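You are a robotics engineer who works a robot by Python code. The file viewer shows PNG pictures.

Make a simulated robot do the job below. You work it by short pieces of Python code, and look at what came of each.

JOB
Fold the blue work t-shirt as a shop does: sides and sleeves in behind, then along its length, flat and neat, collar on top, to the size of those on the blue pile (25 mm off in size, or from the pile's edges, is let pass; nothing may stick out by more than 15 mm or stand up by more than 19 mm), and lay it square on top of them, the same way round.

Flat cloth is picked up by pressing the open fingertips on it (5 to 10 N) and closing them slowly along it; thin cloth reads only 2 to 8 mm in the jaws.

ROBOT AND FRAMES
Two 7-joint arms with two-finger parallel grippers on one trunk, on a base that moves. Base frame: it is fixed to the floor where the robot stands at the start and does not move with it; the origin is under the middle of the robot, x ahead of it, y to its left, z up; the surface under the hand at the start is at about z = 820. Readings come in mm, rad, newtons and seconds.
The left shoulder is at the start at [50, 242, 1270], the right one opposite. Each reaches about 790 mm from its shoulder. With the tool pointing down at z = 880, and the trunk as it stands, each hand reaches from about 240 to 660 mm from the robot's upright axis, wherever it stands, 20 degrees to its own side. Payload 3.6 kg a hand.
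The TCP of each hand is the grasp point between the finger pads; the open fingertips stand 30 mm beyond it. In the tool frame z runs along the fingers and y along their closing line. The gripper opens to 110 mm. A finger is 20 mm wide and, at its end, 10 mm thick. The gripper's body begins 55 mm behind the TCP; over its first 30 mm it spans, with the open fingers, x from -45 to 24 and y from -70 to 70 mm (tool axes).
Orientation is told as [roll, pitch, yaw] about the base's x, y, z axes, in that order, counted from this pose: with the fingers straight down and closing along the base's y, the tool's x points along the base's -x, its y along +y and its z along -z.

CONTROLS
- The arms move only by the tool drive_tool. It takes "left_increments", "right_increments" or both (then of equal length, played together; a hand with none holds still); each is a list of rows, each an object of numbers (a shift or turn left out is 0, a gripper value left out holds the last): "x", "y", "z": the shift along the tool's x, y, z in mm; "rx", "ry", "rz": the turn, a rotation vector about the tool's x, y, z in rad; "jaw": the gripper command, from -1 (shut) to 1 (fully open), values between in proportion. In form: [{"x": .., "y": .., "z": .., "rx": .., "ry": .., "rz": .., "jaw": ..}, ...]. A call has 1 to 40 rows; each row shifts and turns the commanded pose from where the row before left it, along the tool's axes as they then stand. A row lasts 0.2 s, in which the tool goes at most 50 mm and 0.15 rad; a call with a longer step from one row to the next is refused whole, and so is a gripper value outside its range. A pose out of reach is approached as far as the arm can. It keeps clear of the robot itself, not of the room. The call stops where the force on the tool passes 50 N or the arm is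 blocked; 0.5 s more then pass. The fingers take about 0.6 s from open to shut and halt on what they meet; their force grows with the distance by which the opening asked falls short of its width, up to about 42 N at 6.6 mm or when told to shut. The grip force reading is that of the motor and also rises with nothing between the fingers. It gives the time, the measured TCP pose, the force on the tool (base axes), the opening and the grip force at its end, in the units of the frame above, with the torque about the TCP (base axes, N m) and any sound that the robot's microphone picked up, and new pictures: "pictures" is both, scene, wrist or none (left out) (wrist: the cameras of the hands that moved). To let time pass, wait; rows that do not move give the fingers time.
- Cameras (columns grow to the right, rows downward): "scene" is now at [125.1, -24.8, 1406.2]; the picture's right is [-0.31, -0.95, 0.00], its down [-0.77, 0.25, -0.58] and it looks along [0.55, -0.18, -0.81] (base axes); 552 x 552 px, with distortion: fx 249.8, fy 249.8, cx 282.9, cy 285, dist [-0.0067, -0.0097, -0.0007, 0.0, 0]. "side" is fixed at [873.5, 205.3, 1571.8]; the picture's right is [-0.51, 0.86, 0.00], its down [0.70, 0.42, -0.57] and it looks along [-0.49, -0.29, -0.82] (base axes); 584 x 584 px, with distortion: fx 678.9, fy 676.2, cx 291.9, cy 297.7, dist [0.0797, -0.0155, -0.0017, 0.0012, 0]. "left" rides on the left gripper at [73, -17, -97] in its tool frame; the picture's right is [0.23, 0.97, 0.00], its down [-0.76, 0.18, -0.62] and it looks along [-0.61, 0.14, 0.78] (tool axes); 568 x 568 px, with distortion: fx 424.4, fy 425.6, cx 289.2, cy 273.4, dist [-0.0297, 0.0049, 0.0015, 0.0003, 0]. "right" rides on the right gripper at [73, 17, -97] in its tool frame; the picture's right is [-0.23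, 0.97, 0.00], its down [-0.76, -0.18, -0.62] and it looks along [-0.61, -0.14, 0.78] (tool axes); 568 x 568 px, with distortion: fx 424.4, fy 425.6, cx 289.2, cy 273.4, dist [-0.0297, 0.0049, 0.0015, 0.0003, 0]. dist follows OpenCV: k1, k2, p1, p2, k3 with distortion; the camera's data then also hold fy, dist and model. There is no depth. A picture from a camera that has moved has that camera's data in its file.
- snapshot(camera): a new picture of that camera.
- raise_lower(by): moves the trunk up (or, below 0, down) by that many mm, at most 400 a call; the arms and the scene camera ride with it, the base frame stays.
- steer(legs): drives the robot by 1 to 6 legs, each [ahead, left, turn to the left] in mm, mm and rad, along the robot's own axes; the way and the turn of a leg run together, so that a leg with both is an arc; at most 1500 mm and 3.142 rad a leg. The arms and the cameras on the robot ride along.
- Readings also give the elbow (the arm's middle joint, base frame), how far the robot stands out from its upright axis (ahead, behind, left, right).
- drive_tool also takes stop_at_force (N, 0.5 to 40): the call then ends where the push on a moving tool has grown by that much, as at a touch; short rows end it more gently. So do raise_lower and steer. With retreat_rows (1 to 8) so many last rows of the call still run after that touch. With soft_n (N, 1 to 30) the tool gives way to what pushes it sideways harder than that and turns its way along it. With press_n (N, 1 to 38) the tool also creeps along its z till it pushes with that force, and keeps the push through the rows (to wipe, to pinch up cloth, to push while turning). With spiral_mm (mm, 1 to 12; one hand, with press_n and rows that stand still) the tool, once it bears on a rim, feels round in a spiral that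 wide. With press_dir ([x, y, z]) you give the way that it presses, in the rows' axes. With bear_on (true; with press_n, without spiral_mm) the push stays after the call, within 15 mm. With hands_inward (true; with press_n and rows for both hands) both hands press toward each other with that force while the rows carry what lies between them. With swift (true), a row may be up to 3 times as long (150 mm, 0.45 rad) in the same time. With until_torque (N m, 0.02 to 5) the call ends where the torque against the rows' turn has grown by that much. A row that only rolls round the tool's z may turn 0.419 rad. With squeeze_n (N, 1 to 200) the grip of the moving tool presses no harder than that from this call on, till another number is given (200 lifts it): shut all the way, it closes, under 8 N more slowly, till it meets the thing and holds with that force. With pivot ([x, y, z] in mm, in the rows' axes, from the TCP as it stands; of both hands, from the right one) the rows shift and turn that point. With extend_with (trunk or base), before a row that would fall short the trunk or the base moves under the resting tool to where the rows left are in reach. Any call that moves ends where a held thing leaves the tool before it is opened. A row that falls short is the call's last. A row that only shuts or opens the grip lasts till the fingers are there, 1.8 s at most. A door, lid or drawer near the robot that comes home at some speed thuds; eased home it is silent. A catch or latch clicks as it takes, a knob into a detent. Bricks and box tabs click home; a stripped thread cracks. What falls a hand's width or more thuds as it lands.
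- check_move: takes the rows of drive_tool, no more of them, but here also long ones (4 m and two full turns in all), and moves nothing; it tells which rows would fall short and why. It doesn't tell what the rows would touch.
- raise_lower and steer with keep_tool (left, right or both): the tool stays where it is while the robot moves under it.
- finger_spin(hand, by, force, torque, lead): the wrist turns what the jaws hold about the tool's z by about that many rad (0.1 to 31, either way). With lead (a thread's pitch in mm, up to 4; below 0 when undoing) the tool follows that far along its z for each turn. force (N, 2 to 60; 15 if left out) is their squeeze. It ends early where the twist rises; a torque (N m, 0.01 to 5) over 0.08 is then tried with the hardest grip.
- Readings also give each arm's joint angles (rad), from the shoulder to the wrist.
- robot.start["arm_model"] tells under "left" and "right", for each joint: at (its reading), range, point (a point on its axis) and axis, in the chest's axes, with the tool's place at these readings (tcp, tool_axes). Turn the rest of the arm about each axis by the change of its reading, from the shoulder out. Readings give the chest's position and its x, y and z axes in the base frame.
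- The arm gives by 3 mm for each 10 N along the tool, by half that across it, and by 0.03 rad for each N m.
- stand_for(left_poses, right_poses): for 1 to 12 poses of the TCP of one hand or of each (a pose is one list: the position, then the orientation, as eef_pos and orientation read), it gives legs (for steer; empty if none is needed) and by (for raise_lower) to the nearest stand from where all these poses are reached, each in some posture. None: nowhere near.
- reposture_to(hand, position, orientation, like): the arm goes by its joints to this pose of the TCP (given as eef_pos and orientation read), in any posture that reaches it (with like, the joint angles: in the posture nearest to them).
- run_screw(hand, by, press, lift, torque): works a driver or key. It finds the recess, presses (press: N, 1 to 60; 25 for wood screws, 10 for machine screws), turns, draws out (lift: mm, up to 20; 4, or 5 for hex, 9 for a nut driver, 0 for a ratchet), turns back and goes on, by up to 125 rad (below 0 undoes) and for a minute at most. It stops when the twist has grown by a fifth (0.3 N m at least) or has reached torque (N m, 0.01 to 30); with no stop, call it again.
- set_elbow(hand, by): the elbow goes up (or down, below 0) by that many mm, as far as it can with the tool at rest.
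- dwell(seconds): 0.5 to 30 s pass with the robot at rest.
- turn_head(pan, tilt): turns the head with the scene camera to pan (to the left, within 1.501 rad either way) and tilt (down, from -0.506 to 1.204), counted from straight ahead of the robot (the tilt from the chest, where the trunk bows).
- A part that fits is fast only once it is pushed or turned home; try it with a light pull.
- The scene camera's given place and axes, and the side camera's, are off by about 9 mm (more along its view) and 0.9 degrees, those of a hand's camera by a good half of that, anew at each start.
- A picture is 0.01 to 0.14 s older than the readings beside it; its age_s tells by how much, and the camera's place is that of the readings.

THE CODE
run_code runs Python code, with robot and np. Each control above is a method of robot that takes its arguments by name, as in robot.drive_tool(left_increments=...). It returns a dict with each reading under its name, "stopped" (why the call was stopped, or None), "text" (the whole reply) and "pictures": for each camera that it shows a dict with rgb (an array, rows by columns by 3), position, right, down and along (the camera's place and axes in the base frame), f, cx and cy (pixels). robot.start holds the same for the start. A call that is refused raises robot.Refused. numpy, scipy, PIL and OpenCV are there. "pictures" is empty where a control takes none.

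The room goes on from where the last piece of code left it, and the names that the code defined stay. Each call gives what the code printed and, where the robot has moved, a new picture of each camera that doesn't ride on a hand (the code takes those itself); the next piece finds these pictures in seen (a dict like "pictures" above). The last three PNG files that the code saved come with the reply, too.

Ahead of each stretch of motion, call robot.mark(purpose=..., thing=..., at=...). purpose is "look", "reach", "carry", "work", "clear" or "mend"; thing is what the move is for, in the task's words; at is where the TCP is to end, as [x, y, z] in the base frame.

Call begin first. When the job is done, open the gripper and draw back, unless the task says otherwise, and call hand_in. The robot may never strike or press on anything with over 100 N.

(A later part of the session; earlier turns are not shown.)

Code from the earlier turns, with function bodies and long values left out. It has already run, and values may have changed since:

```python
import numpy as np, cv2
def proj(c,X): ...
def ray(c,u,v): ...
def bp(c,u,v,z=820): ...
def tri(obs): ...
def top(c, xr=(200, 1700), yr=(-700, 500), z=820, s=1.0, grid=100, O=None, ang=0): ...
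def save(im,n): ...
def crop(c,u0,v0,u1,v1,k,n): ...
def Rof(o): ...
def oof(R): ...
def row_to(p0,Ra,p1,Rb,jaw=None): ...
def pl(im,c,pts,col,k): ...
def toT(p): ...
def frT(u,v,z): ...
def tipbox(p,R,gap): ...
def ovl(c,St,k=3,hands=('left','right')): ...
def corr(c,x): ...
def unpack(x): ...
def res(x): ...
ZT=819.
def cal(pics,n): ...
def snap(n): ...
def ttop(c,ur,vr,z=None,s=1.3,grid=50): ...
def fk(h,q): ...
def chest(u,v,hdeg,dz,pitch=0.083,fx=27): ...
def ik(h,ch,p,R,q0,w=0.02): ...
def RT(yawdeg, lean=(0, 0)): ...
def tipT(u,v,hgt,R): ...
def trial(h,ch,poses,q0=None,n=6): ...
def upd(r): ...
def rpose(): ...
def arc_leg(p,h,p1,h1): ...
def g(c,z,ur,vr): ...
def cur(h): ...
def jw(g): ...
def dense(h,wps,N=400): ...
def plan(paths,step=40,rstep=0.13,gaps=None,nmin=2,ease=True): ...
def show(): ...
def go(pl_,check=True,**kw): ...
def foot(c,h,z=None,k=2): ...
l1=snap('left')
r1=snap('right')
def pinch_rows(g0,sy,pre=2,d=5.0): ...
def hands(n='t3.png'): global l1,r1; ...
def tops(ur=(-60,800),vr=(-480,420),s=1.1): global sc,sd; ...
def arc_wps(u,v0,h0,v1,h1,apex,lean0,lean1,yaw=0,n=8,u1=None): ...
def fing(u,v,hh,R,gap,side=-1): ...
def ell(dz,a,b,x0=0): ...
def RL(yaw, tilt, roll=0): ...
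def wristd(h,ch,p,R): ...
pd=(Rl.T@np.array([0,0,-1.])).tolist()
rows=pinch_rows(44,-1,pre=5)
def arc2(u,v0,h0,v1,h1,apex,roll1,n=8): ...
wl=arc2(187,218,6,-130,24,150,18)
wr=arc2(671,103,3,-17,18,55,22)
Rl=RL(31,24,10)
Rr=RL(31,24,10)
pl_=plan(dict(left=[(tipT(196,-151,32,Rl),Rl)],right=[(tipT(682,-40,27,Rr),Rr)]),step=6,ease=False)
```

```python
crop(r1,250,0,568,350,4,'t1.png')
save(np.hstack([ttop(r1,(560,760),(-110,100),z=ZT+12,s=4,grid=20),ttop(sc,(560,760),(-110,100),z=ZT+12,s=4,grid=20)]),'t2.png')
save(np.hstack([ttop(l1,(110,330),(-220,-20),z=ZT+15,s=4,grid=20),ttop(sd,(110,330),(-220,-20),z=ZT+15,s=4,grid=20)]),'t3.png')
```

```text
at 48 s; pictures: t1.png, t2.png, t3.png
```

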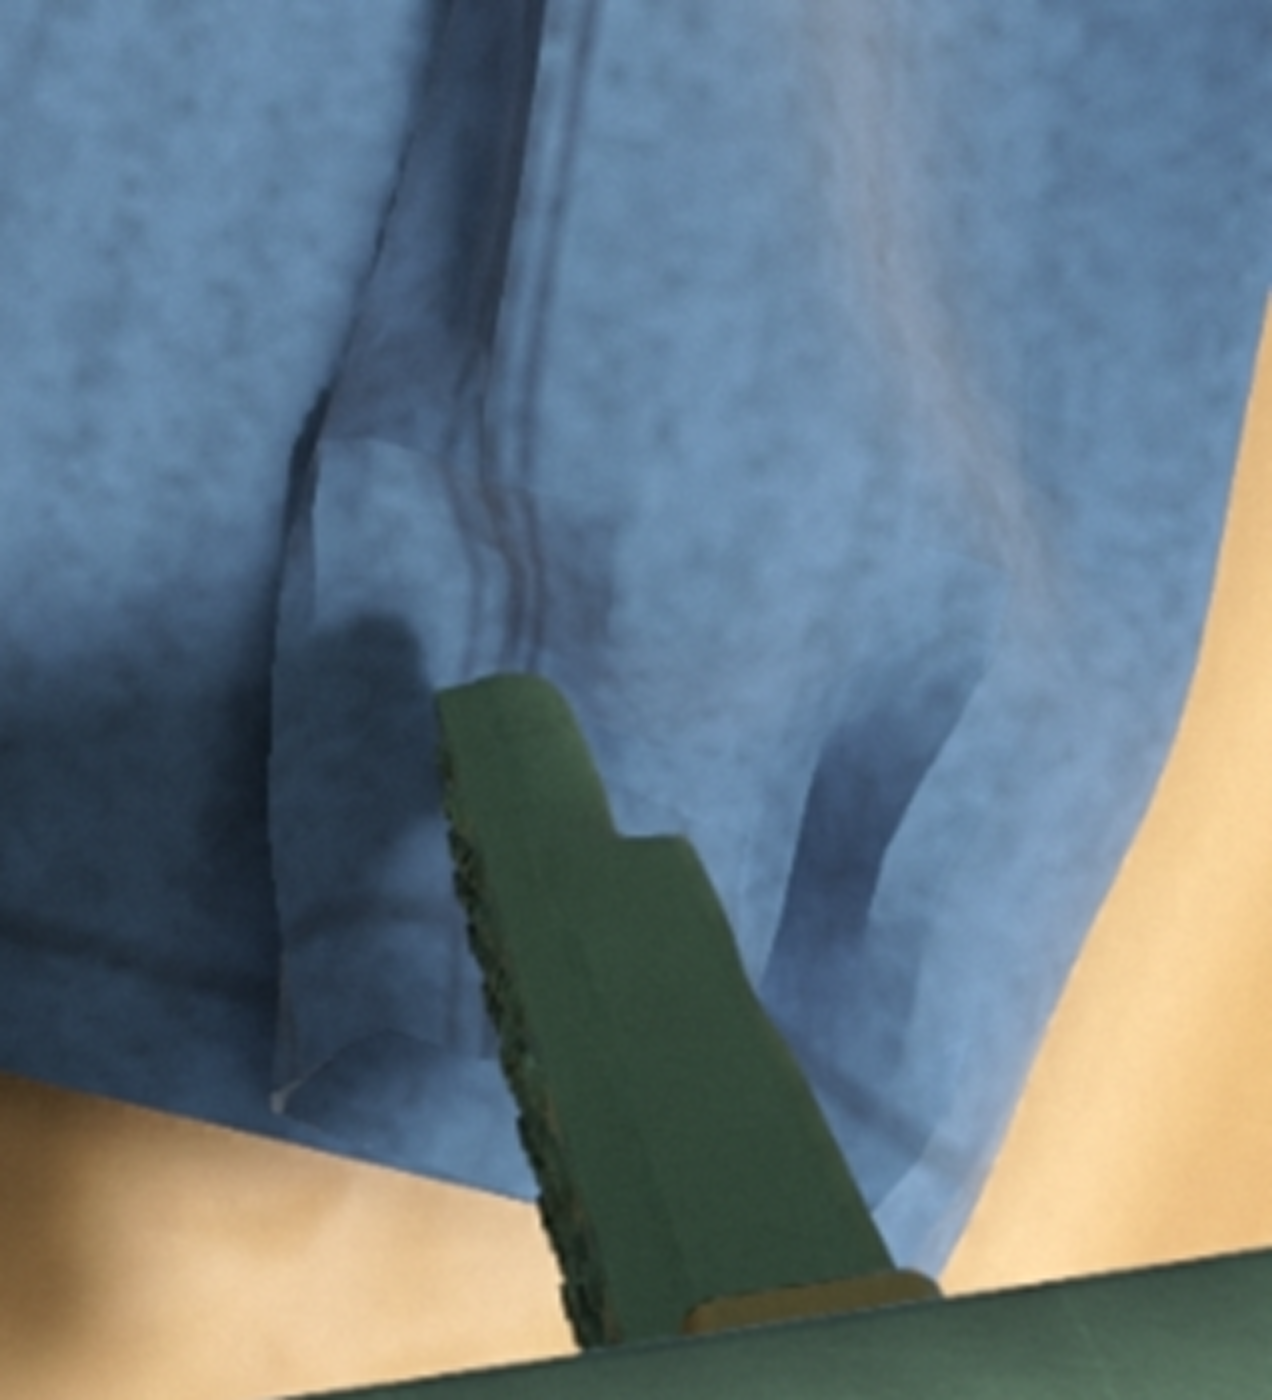

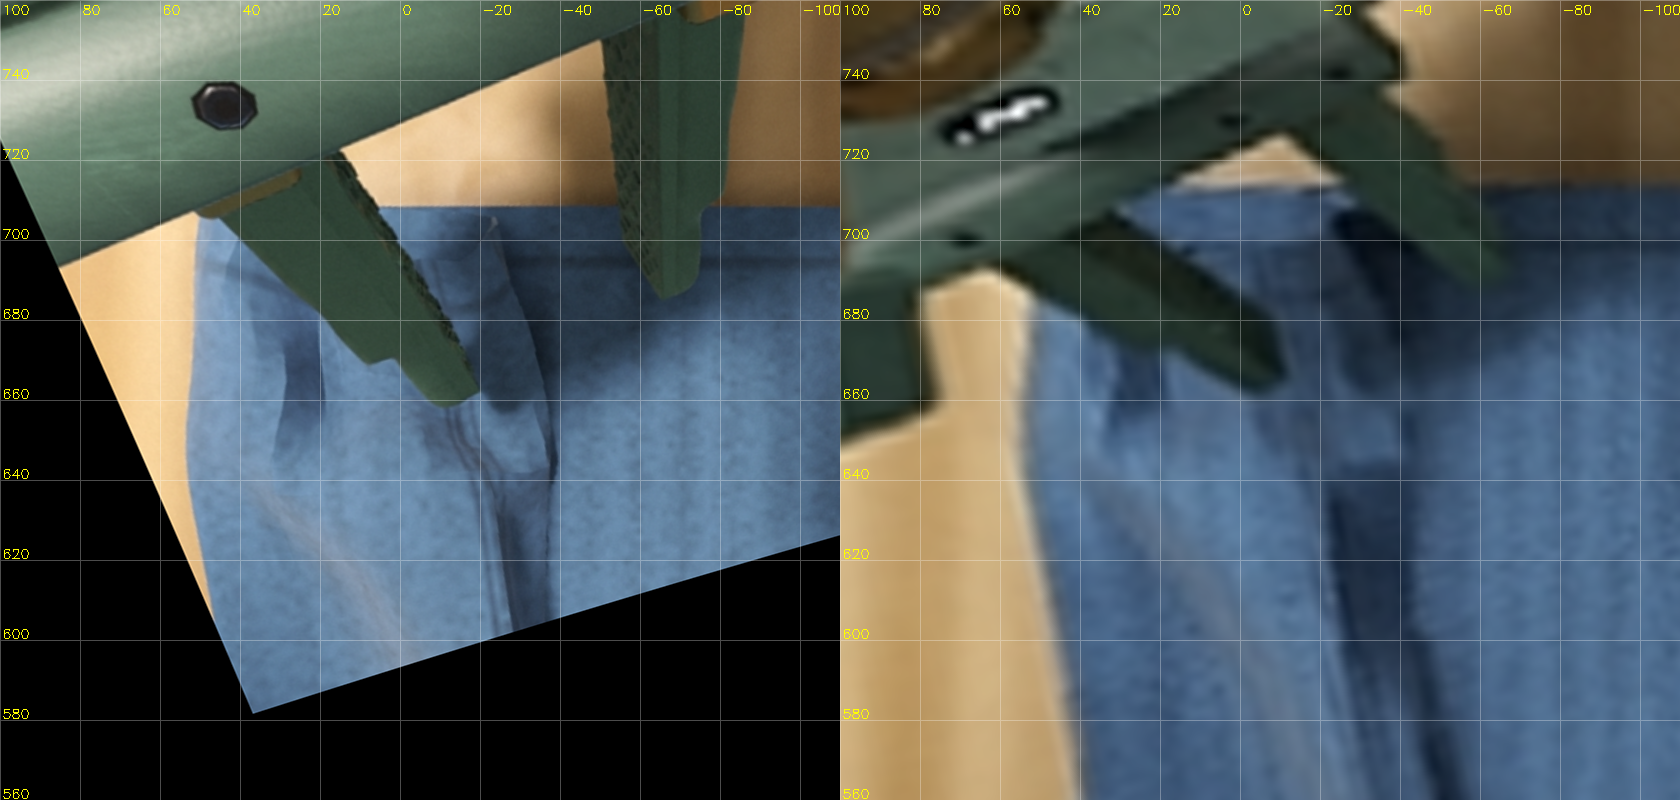

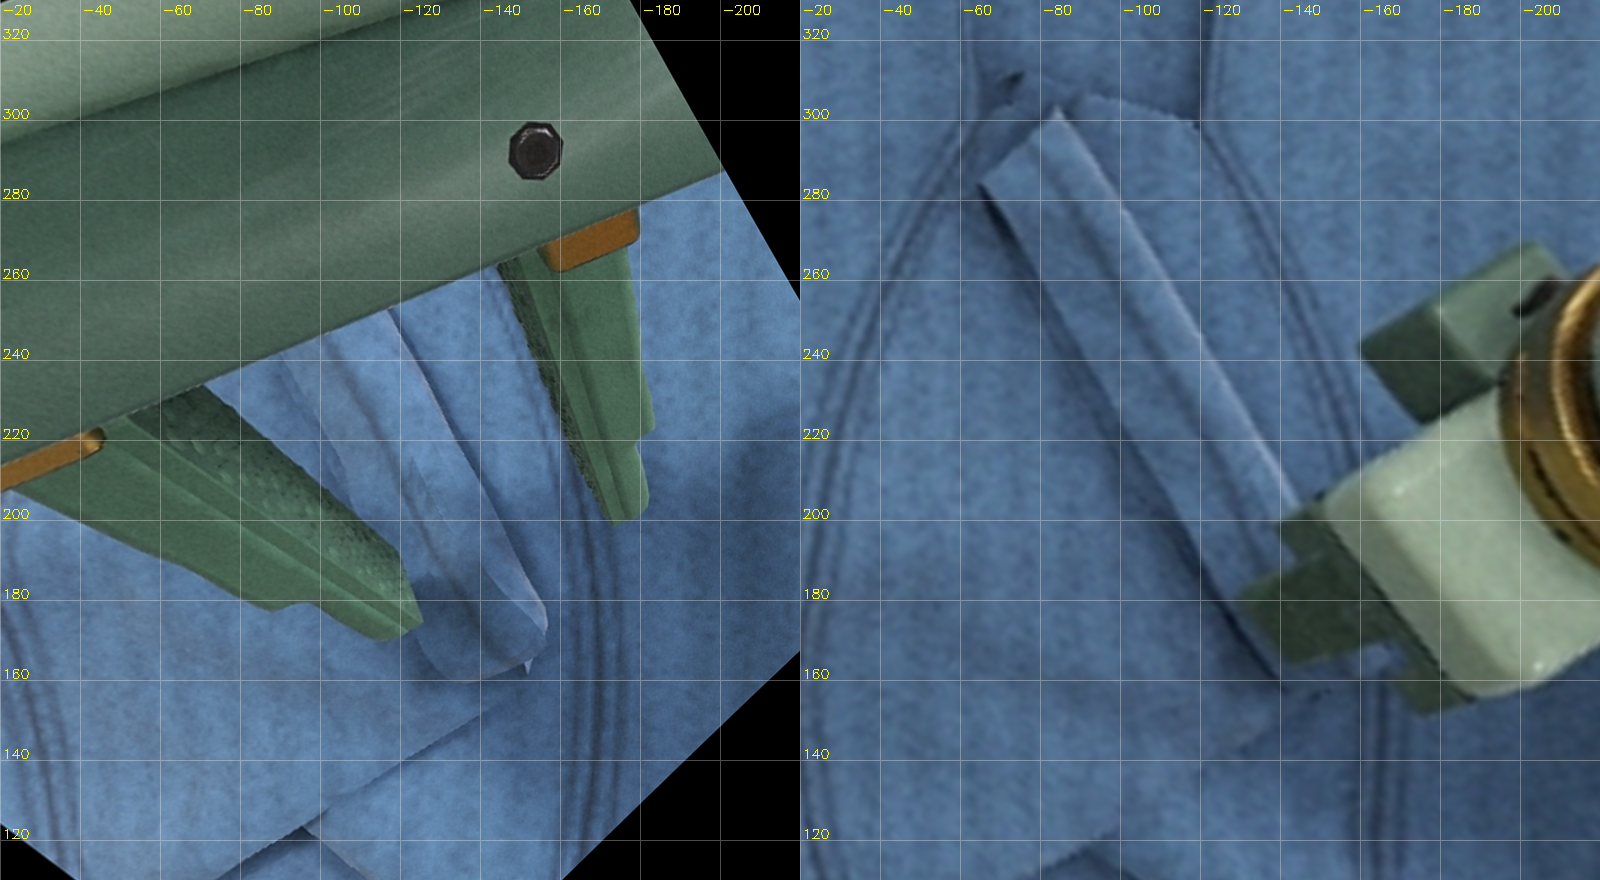

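```python
g_=44
wl=[fing(200,-92,30,RL(31,12,0),g_,+1),fing(206,-82,22,RL(31,4,-7),g_,+1),fing(209,-85,12.5,RL(31,0,-10),g_,+1),fing(228,-116,12.5,RL(31,0,-10),g_,+1),fing(247,-148,12.5,RL(31,0,-10),g_,+1),fing(256,-163,20,RL(31,0,-10),g_,+1),fing(262,-165,60,RL(31,0,-8),g_,+1)]
wr=[fing(672,8,36,RL(20,14,0),g_,+1),fing(672,22,26,RL(8,5,-7),g_,+1),fing(672,17,7,RL(0,0,-10),g_,+1),fing(674,-15,6,RL(0,0,-10),g_,+1),fing(676,-48,6,RL(0,0,-10),g_,+1),fing(677,-60,14,RL(0,0,-10),g_,+1),fing(680,-64,55,RL(0,0,-8),g_,+1)]
pl_=plan(dict(left=wl,right=wr),step=13,rstep=0.11)
print(len(pl_['left_increments']))
robot.mark(purpose='mend',thing='blue work t-shirt, brush the wall-side cuff and seam flat',at=wr[-1][0].tolist())
r=go(pl_)
tops(); hands(); crop(sc,0,220,360,430,4,'t2.png')
```

```text
20
left tip [ 272.8 -183.7] h 63.9 F [-0.2, 0.0, -0.2] gap 43.7 grip 0.1 q [ 1.24  2.09 -1.54  2.33  2.   -1.41 -0.19] elb [ 160. -396.] 1230.1
right tip [680.4 -85.2] h 58.2 F [0.1, 0.2, 0.4] gap 44.2 grip 0.0 q [ 1.68 -0.08 -1.75  1.48 -1.98  1.7  -0.77] elb [ 950. -146.] 1147.7
stopped None t 52.4
["left joints allow a turn about the tool's z of: [2.967, -3.316]", "right joints allow a turn about the tool's z of: [4.189, -2.269]"]
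at 52 s; pictures: scene, side, t1.png, t3.png, t2.png
```

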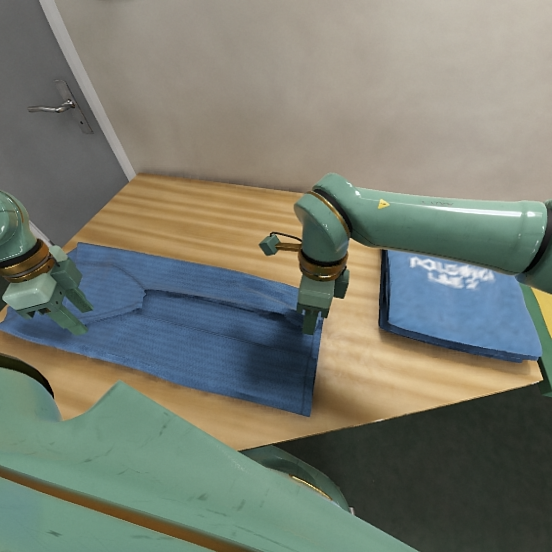

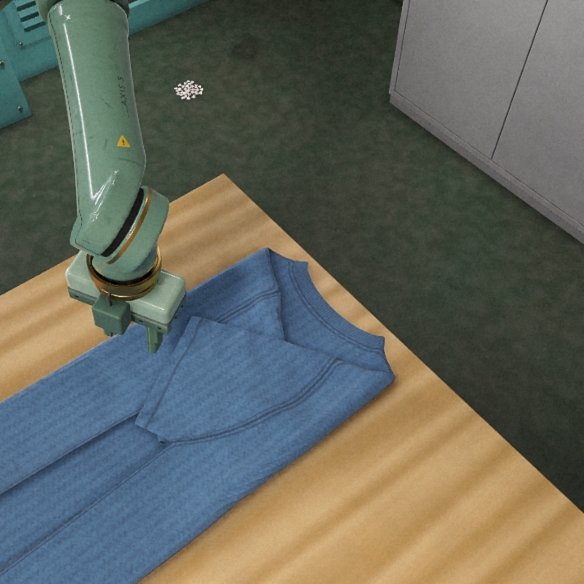

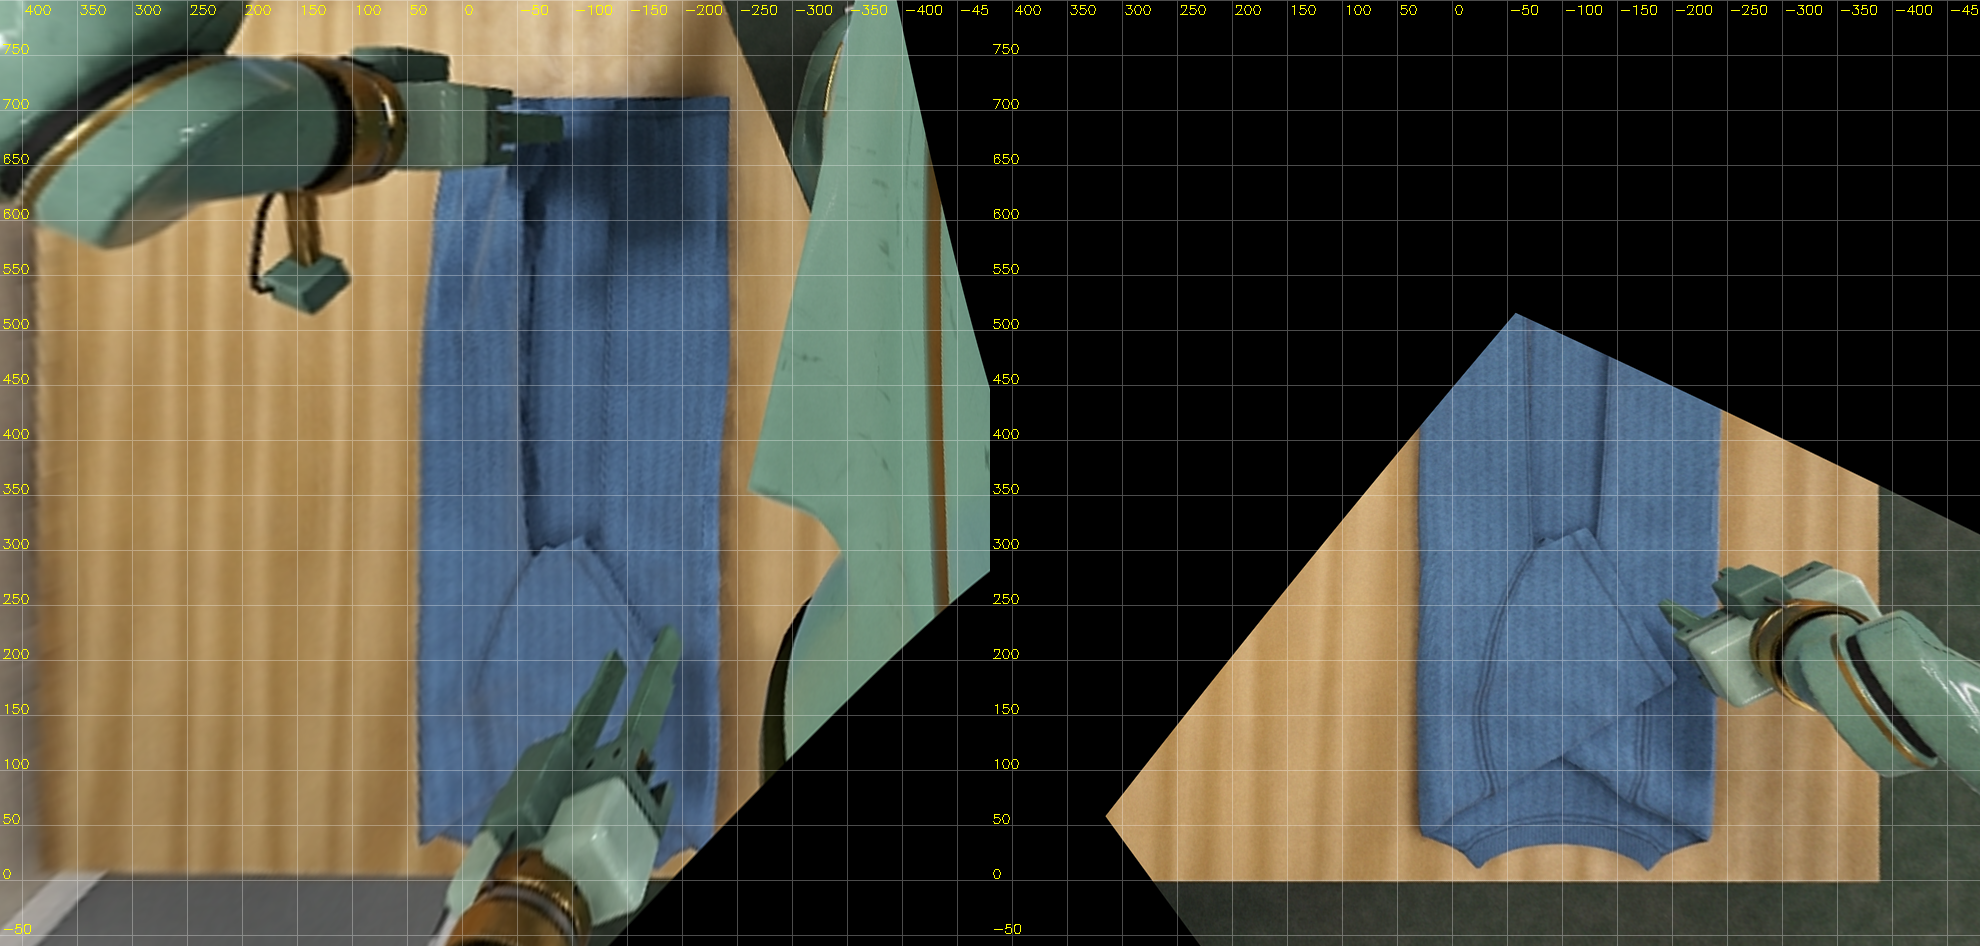

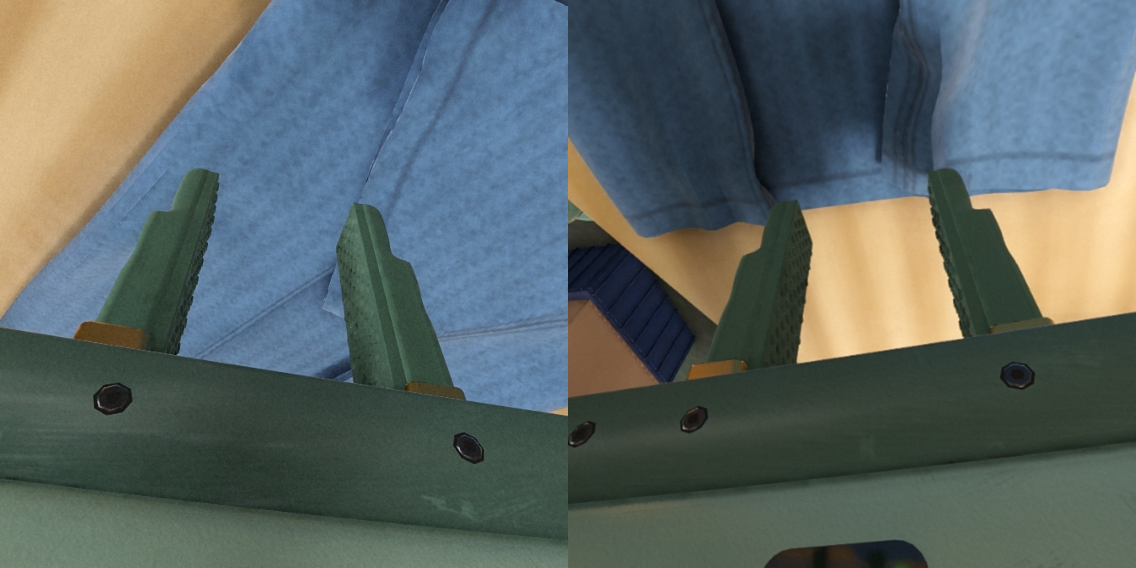

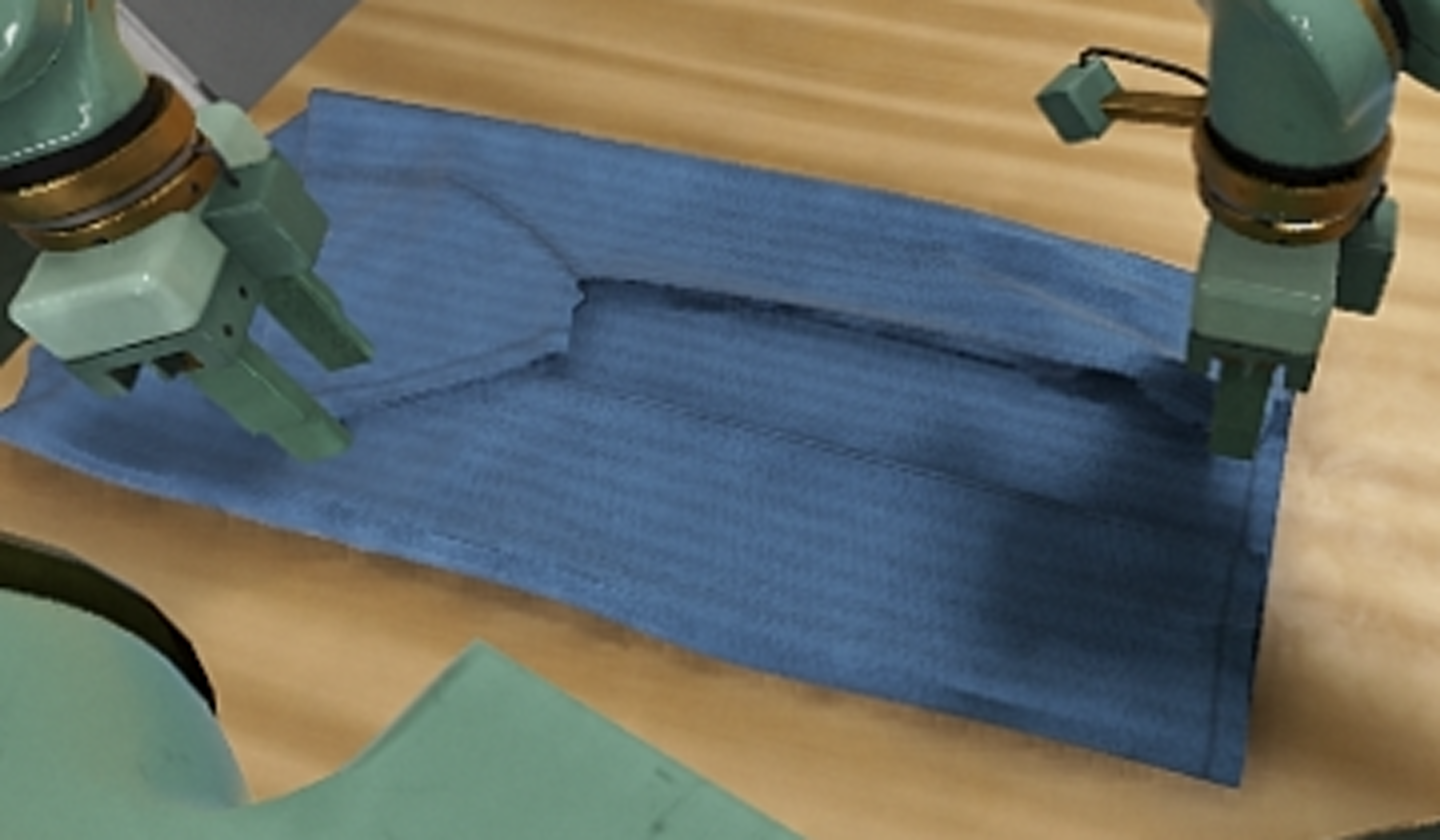

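```python
crop(r1,0,0,568,280,3,'t1.png')
save(np.hstack([ttop(r1,(520,760),(-270,70),z=ZT+6,s=2.8,grid=20),ttop(sc,(520,760),(-270,70),z=ZT+6,s=2.8,grid=20)]),'t2.png')
save(np.hstack([ttop(sc,(-20,760),(-280,80),z=ZT+6,s=1.8,grid=20),ttop(sd,(-20,760),(-280,80),z=ZT+6,s=1.8,grid=20)]),'t3.png')
```

```text
at 52 s; pictures: t1.png, t2.png, t3.png
```

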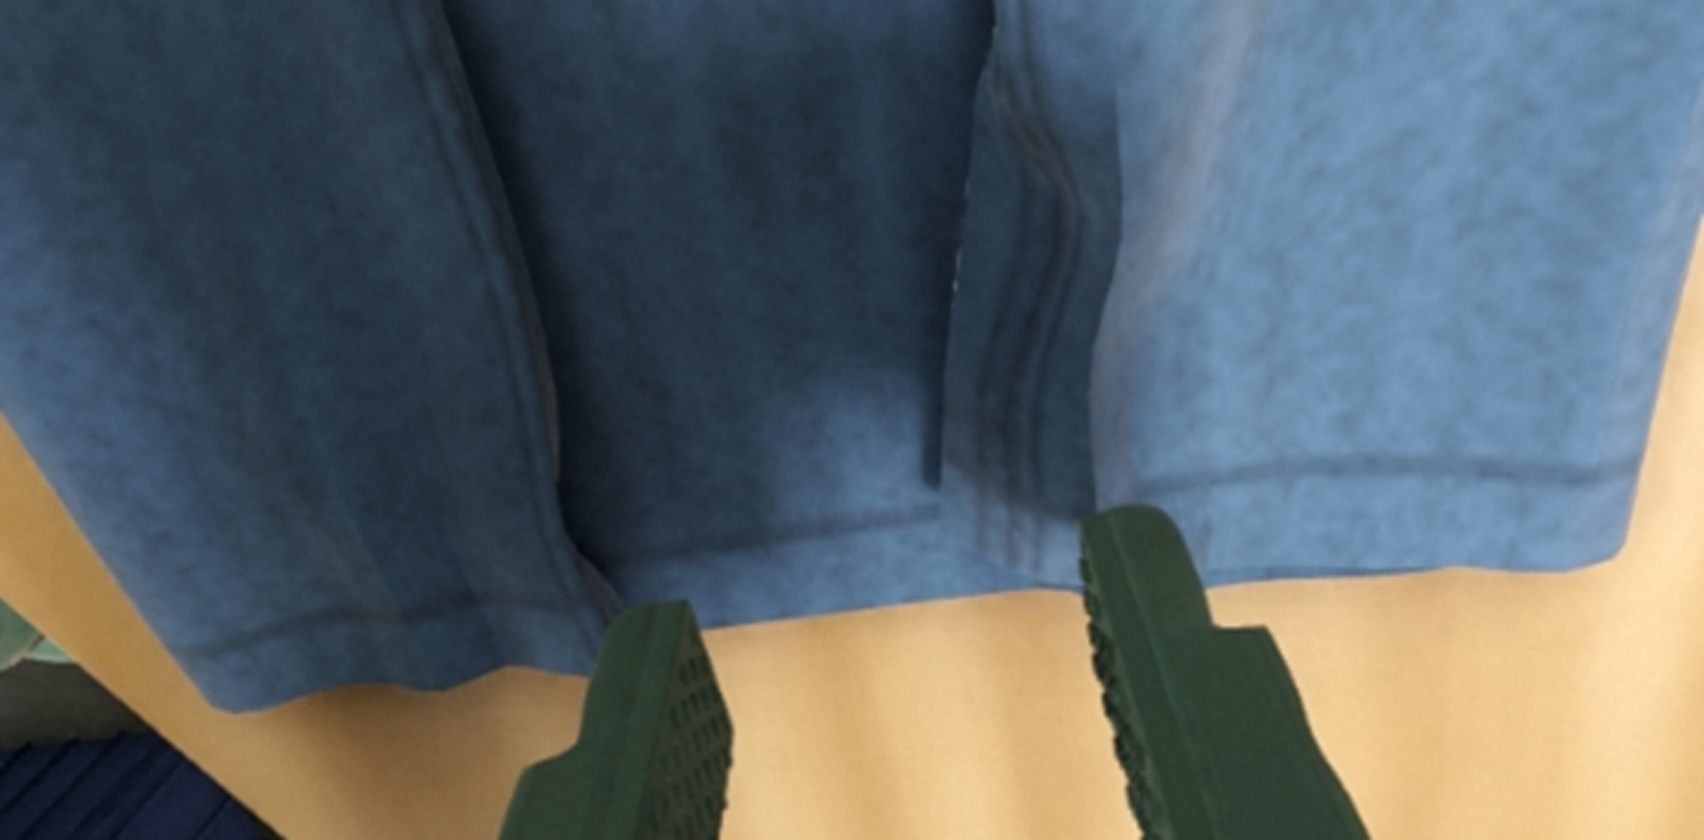

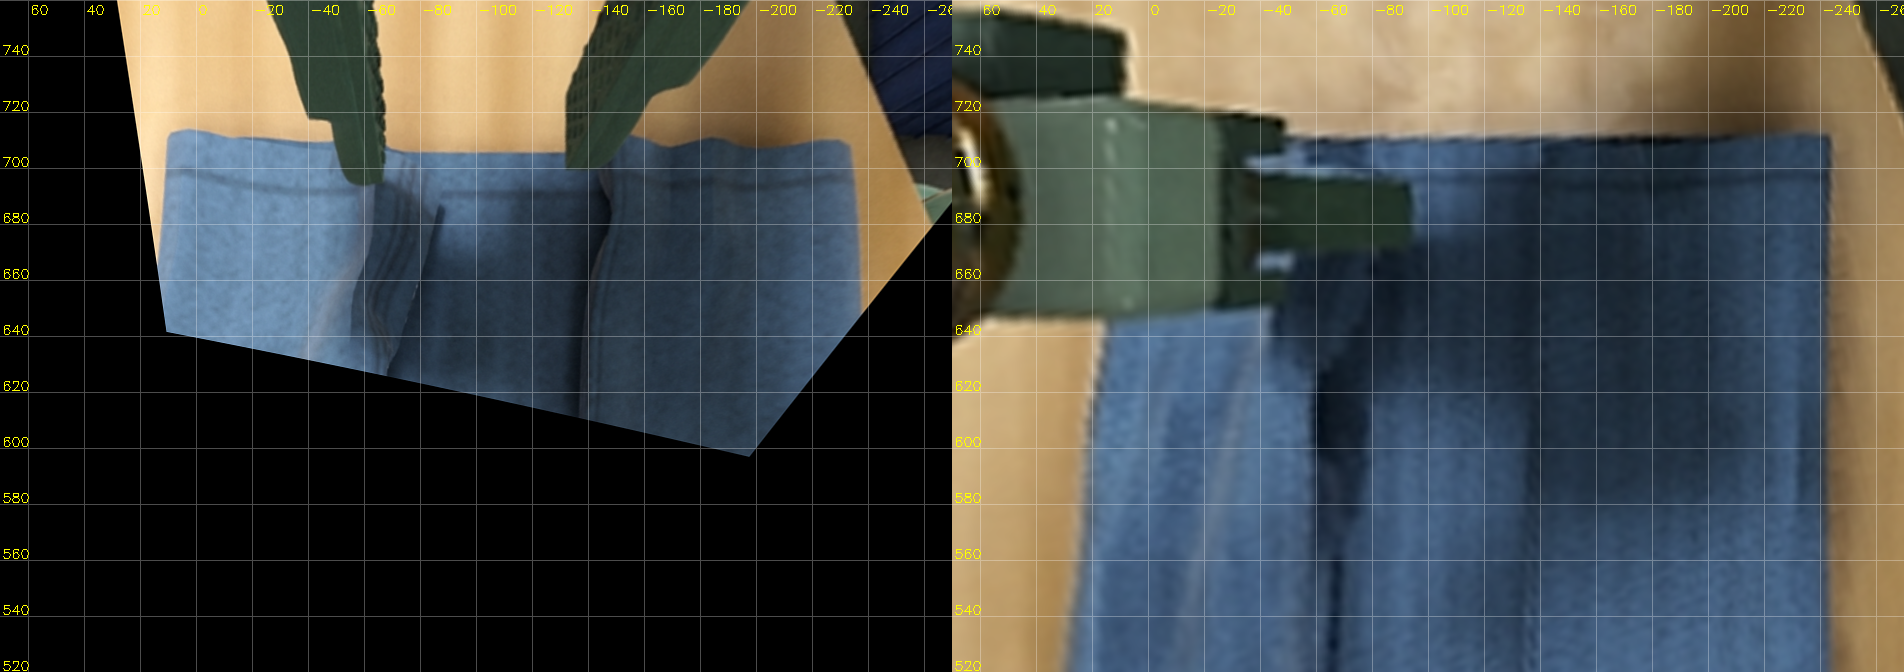

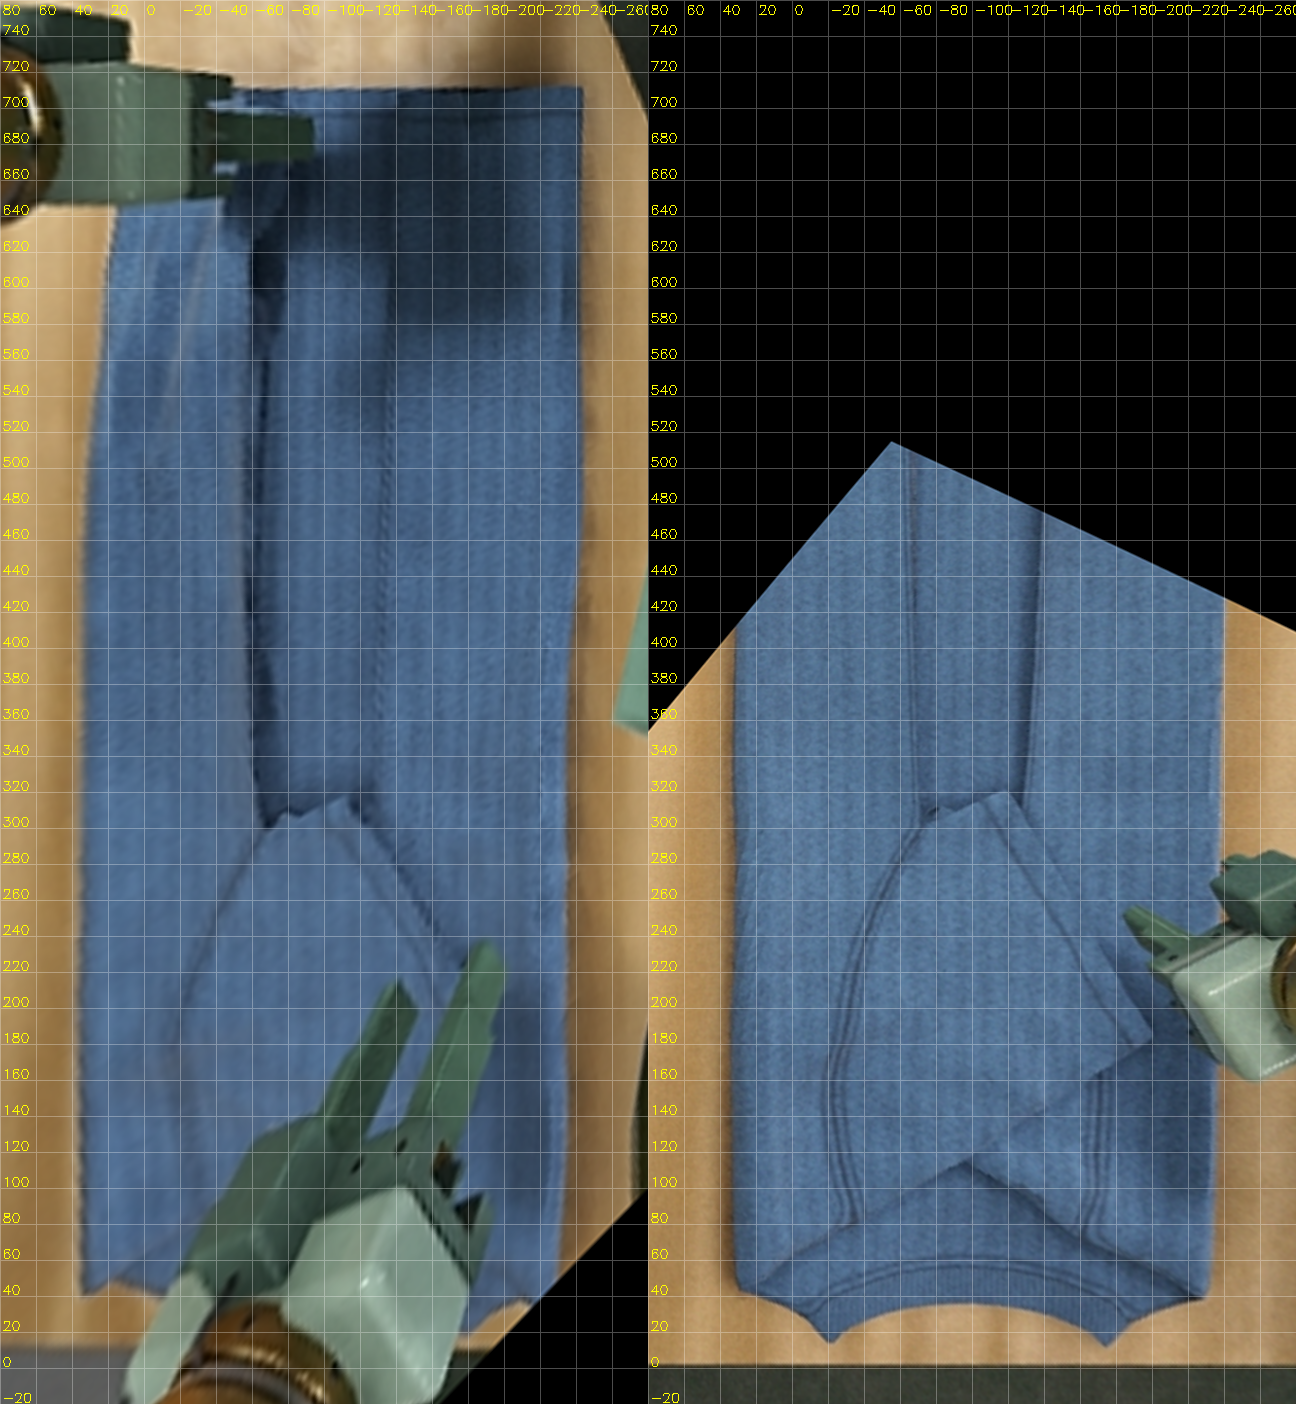

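```python
R=RT(0)
robot.mark(purpose='mend',thing='blue work t-shirt, smooth the pleat at the hem',at=tipT(683,-42,6,R).tolist())
pl_=plan(dict(right=[(tipT(683,-59,34,R),R),(tipT(683,-57,8,R),R)],left=[(tipT(150,-125,60,RT(10)),RT(10)),(tipT(86,-97,30,R),R)]),gaps=dict(right=18,left=30),step=30,rstep=0.11)
pl_['right_increments'][0]['jaw']=jw(18)
r=go(pl_); hands()
```

```text
left tip [ 86.1 -96.8] h 30.0 F [0.0, -0.2, 0.2] gap 29.5 grip 0.0 q [ 1.44  1.91 -1.72  1.58  2.05 -1.35 -1.33] elb [ 151. -355.] 1186.0
right tip [682.9 -56.7] h 8.2 F [-0.1, -0.1, 0.3] gap 18.0 grip 0.1 q [ 1.61 -0.1  -1.83  1.45 -2.12  1.56 -0.69] elb [ 947. -149.] 1124.9
stopped None t 55.2
["left joints allow a turn about the tool's z of: [1.745, -4.538]", "right joints allow a turn about the tool's z of: [4.014, -2.443]"]
at 55 s; pictures: scene, side, t3.png
```

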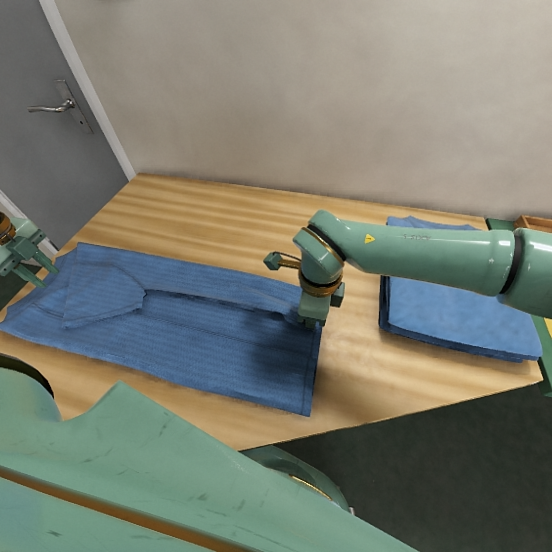

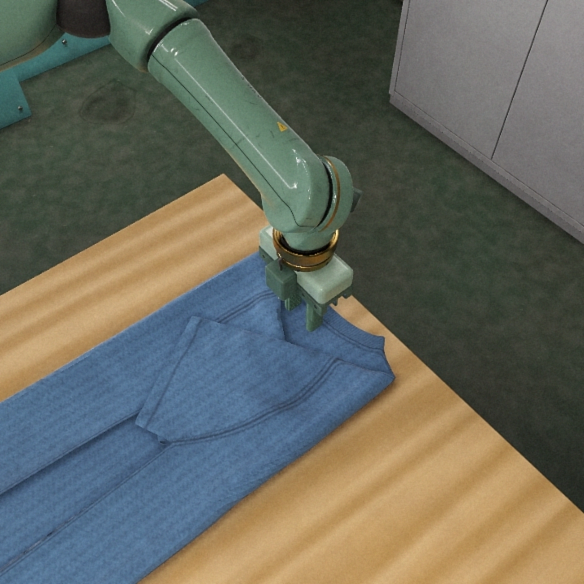

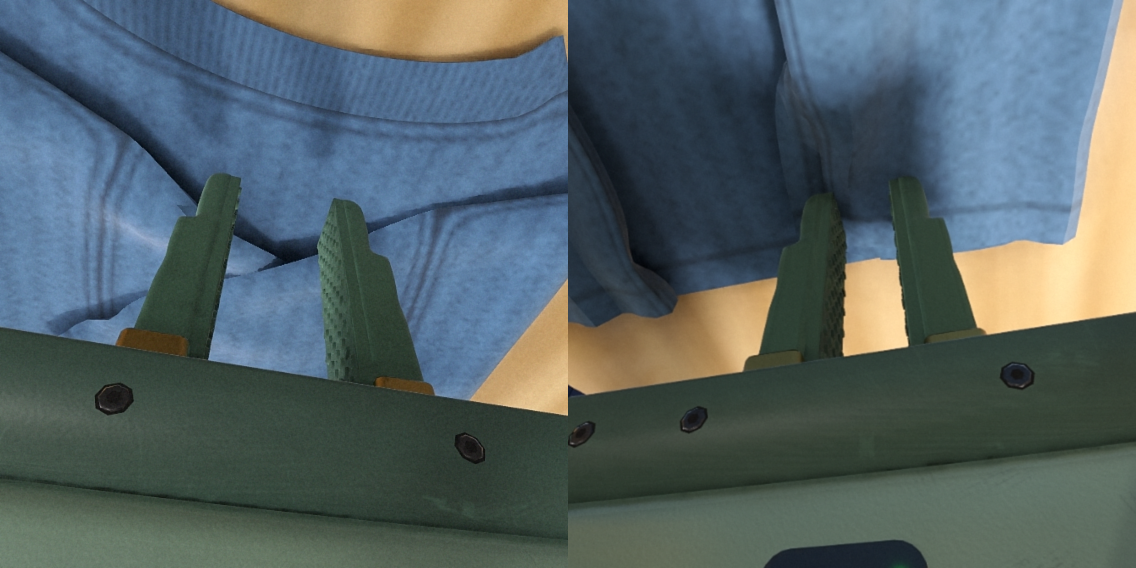

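```python
rows=[{'x':0.0}]*2+[{'y':2.0,'jaw':jw(18+6*(i+1))} for i in range(6)]
r=go(dict(right_increments=rows),check=False,press_n=3)
hands(); sc=snap('scene'); crop(sc,120,240,360,430,6,'t2.png')
```

```text
left tip [ 86.2 -97. ] h 30.1 F [0.0, -0.2, 0.1] gap 29.5 grip 0.0 q [ 1.44  1.91 -1.72  1.58  2.05 -1.35 -1.32] elb [ 151. -355.] 1186.0
right tip [682.9 -45.2] h 4.1 F [0.0, -0.9, 1.7] gap 54.0 grip 0.0 q [ 1.61 -0.11 -1.84  1.39 -2.11  1.55 -0.73] elb [ 941. -148.] 1122.0
stopped None t 57.4
["right joints allow a turn about the tool's z of: [4.014, -2.269]"]
at 57 s; pictures: scene, side, t3.png, t2.png
```

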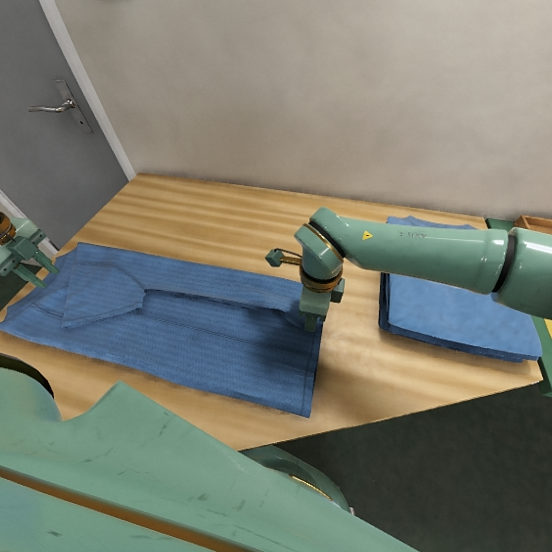

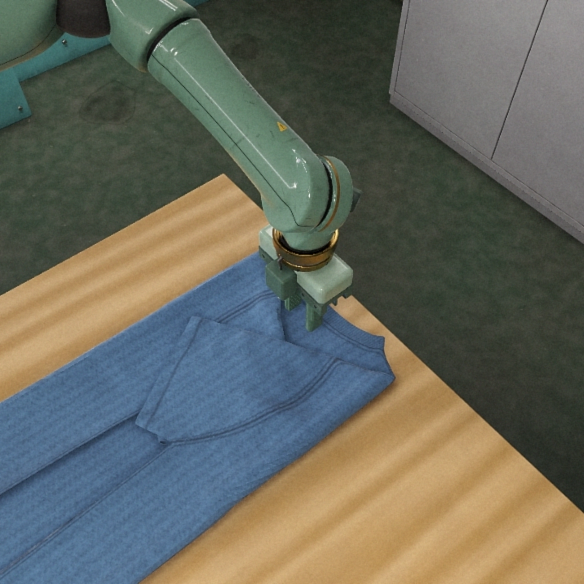

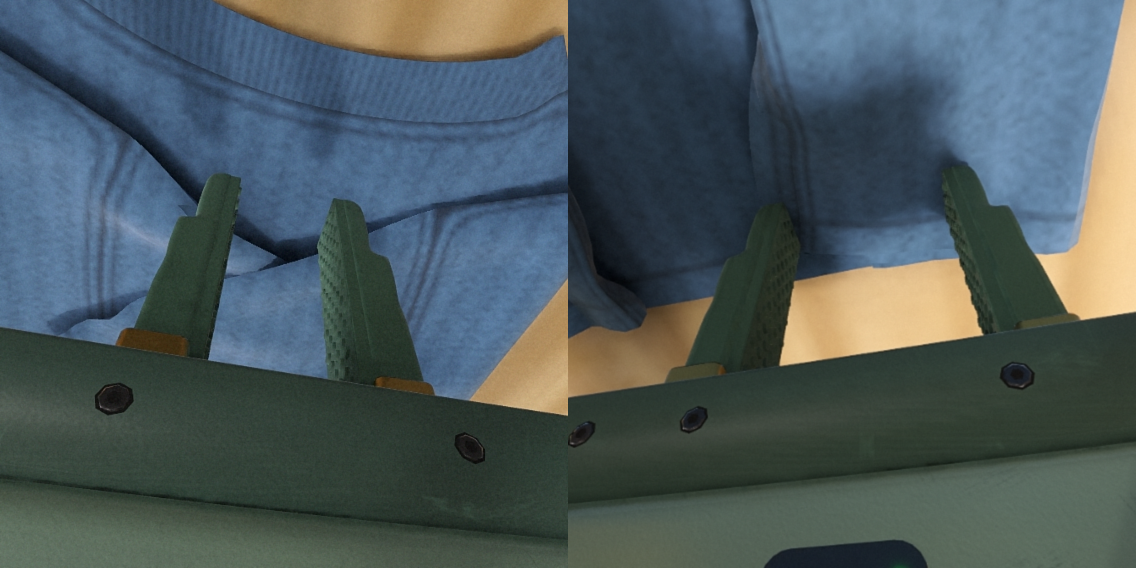

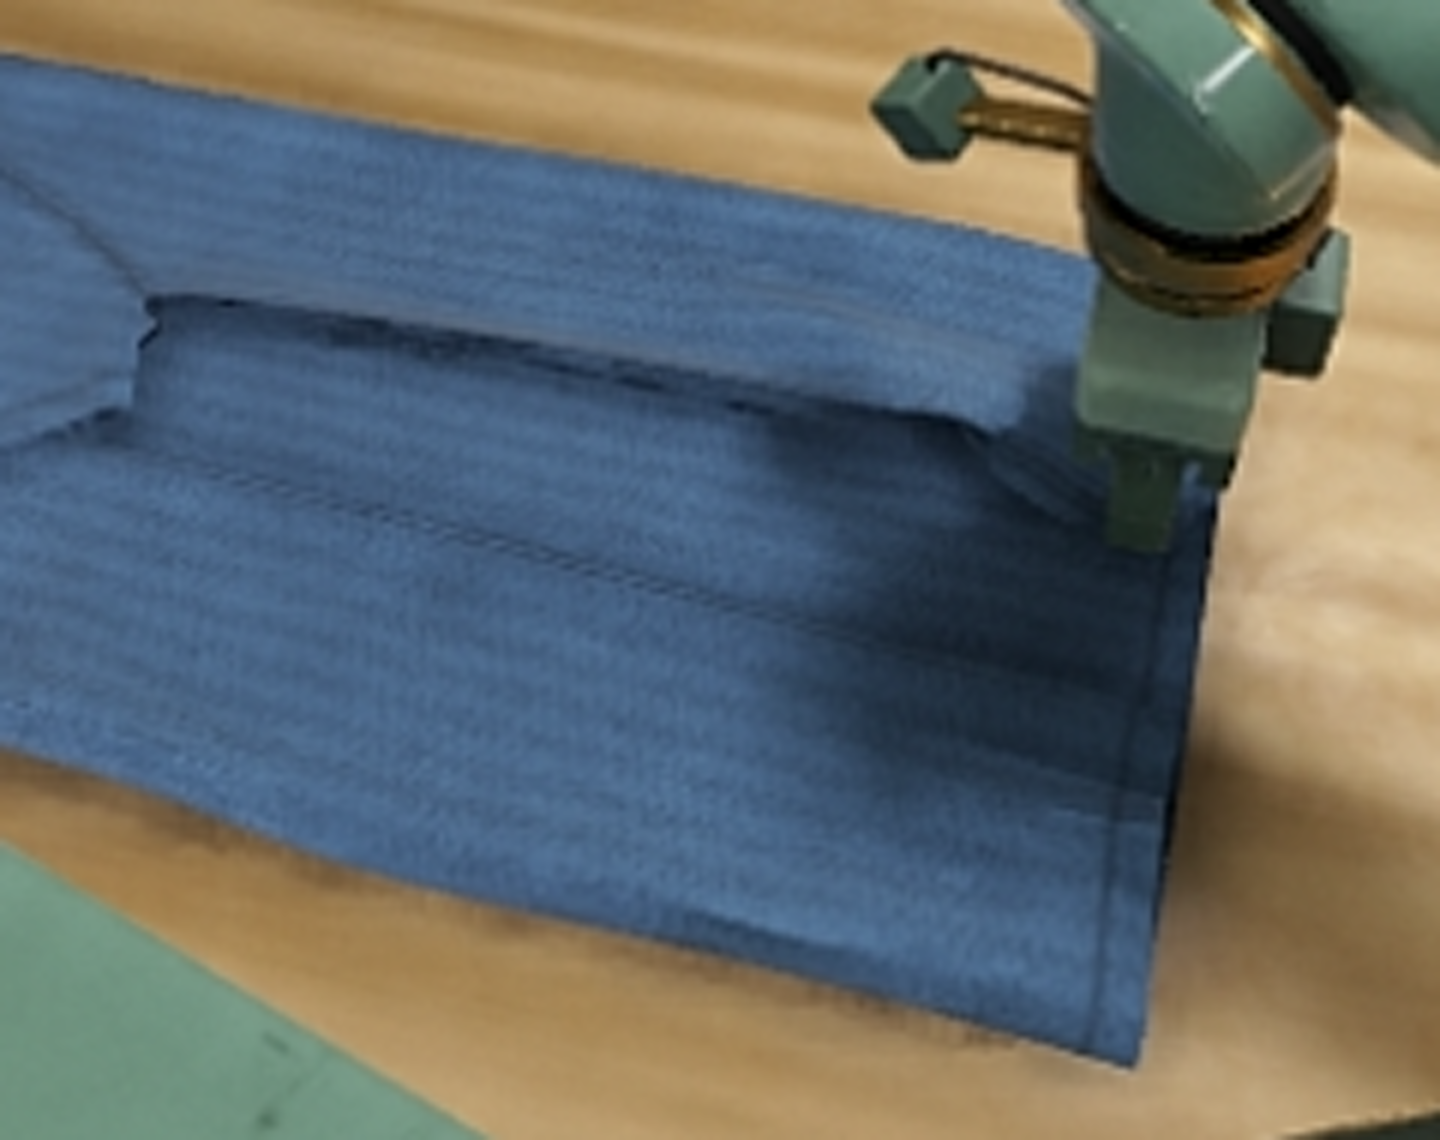

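```python
crop(r1,0,0,568,340,3,'t1.png')
save(np.hstack([ttop(r1,(520,760),(-270,70),z=ZT+6,s=2.8,grid=20),ttop(sc,(520,760),(-270,70),z=ZT+6,s=2.8,grid=20)]),'t2.png')
```

```text
at 57 s; pictures: t1.png, t2.png
```

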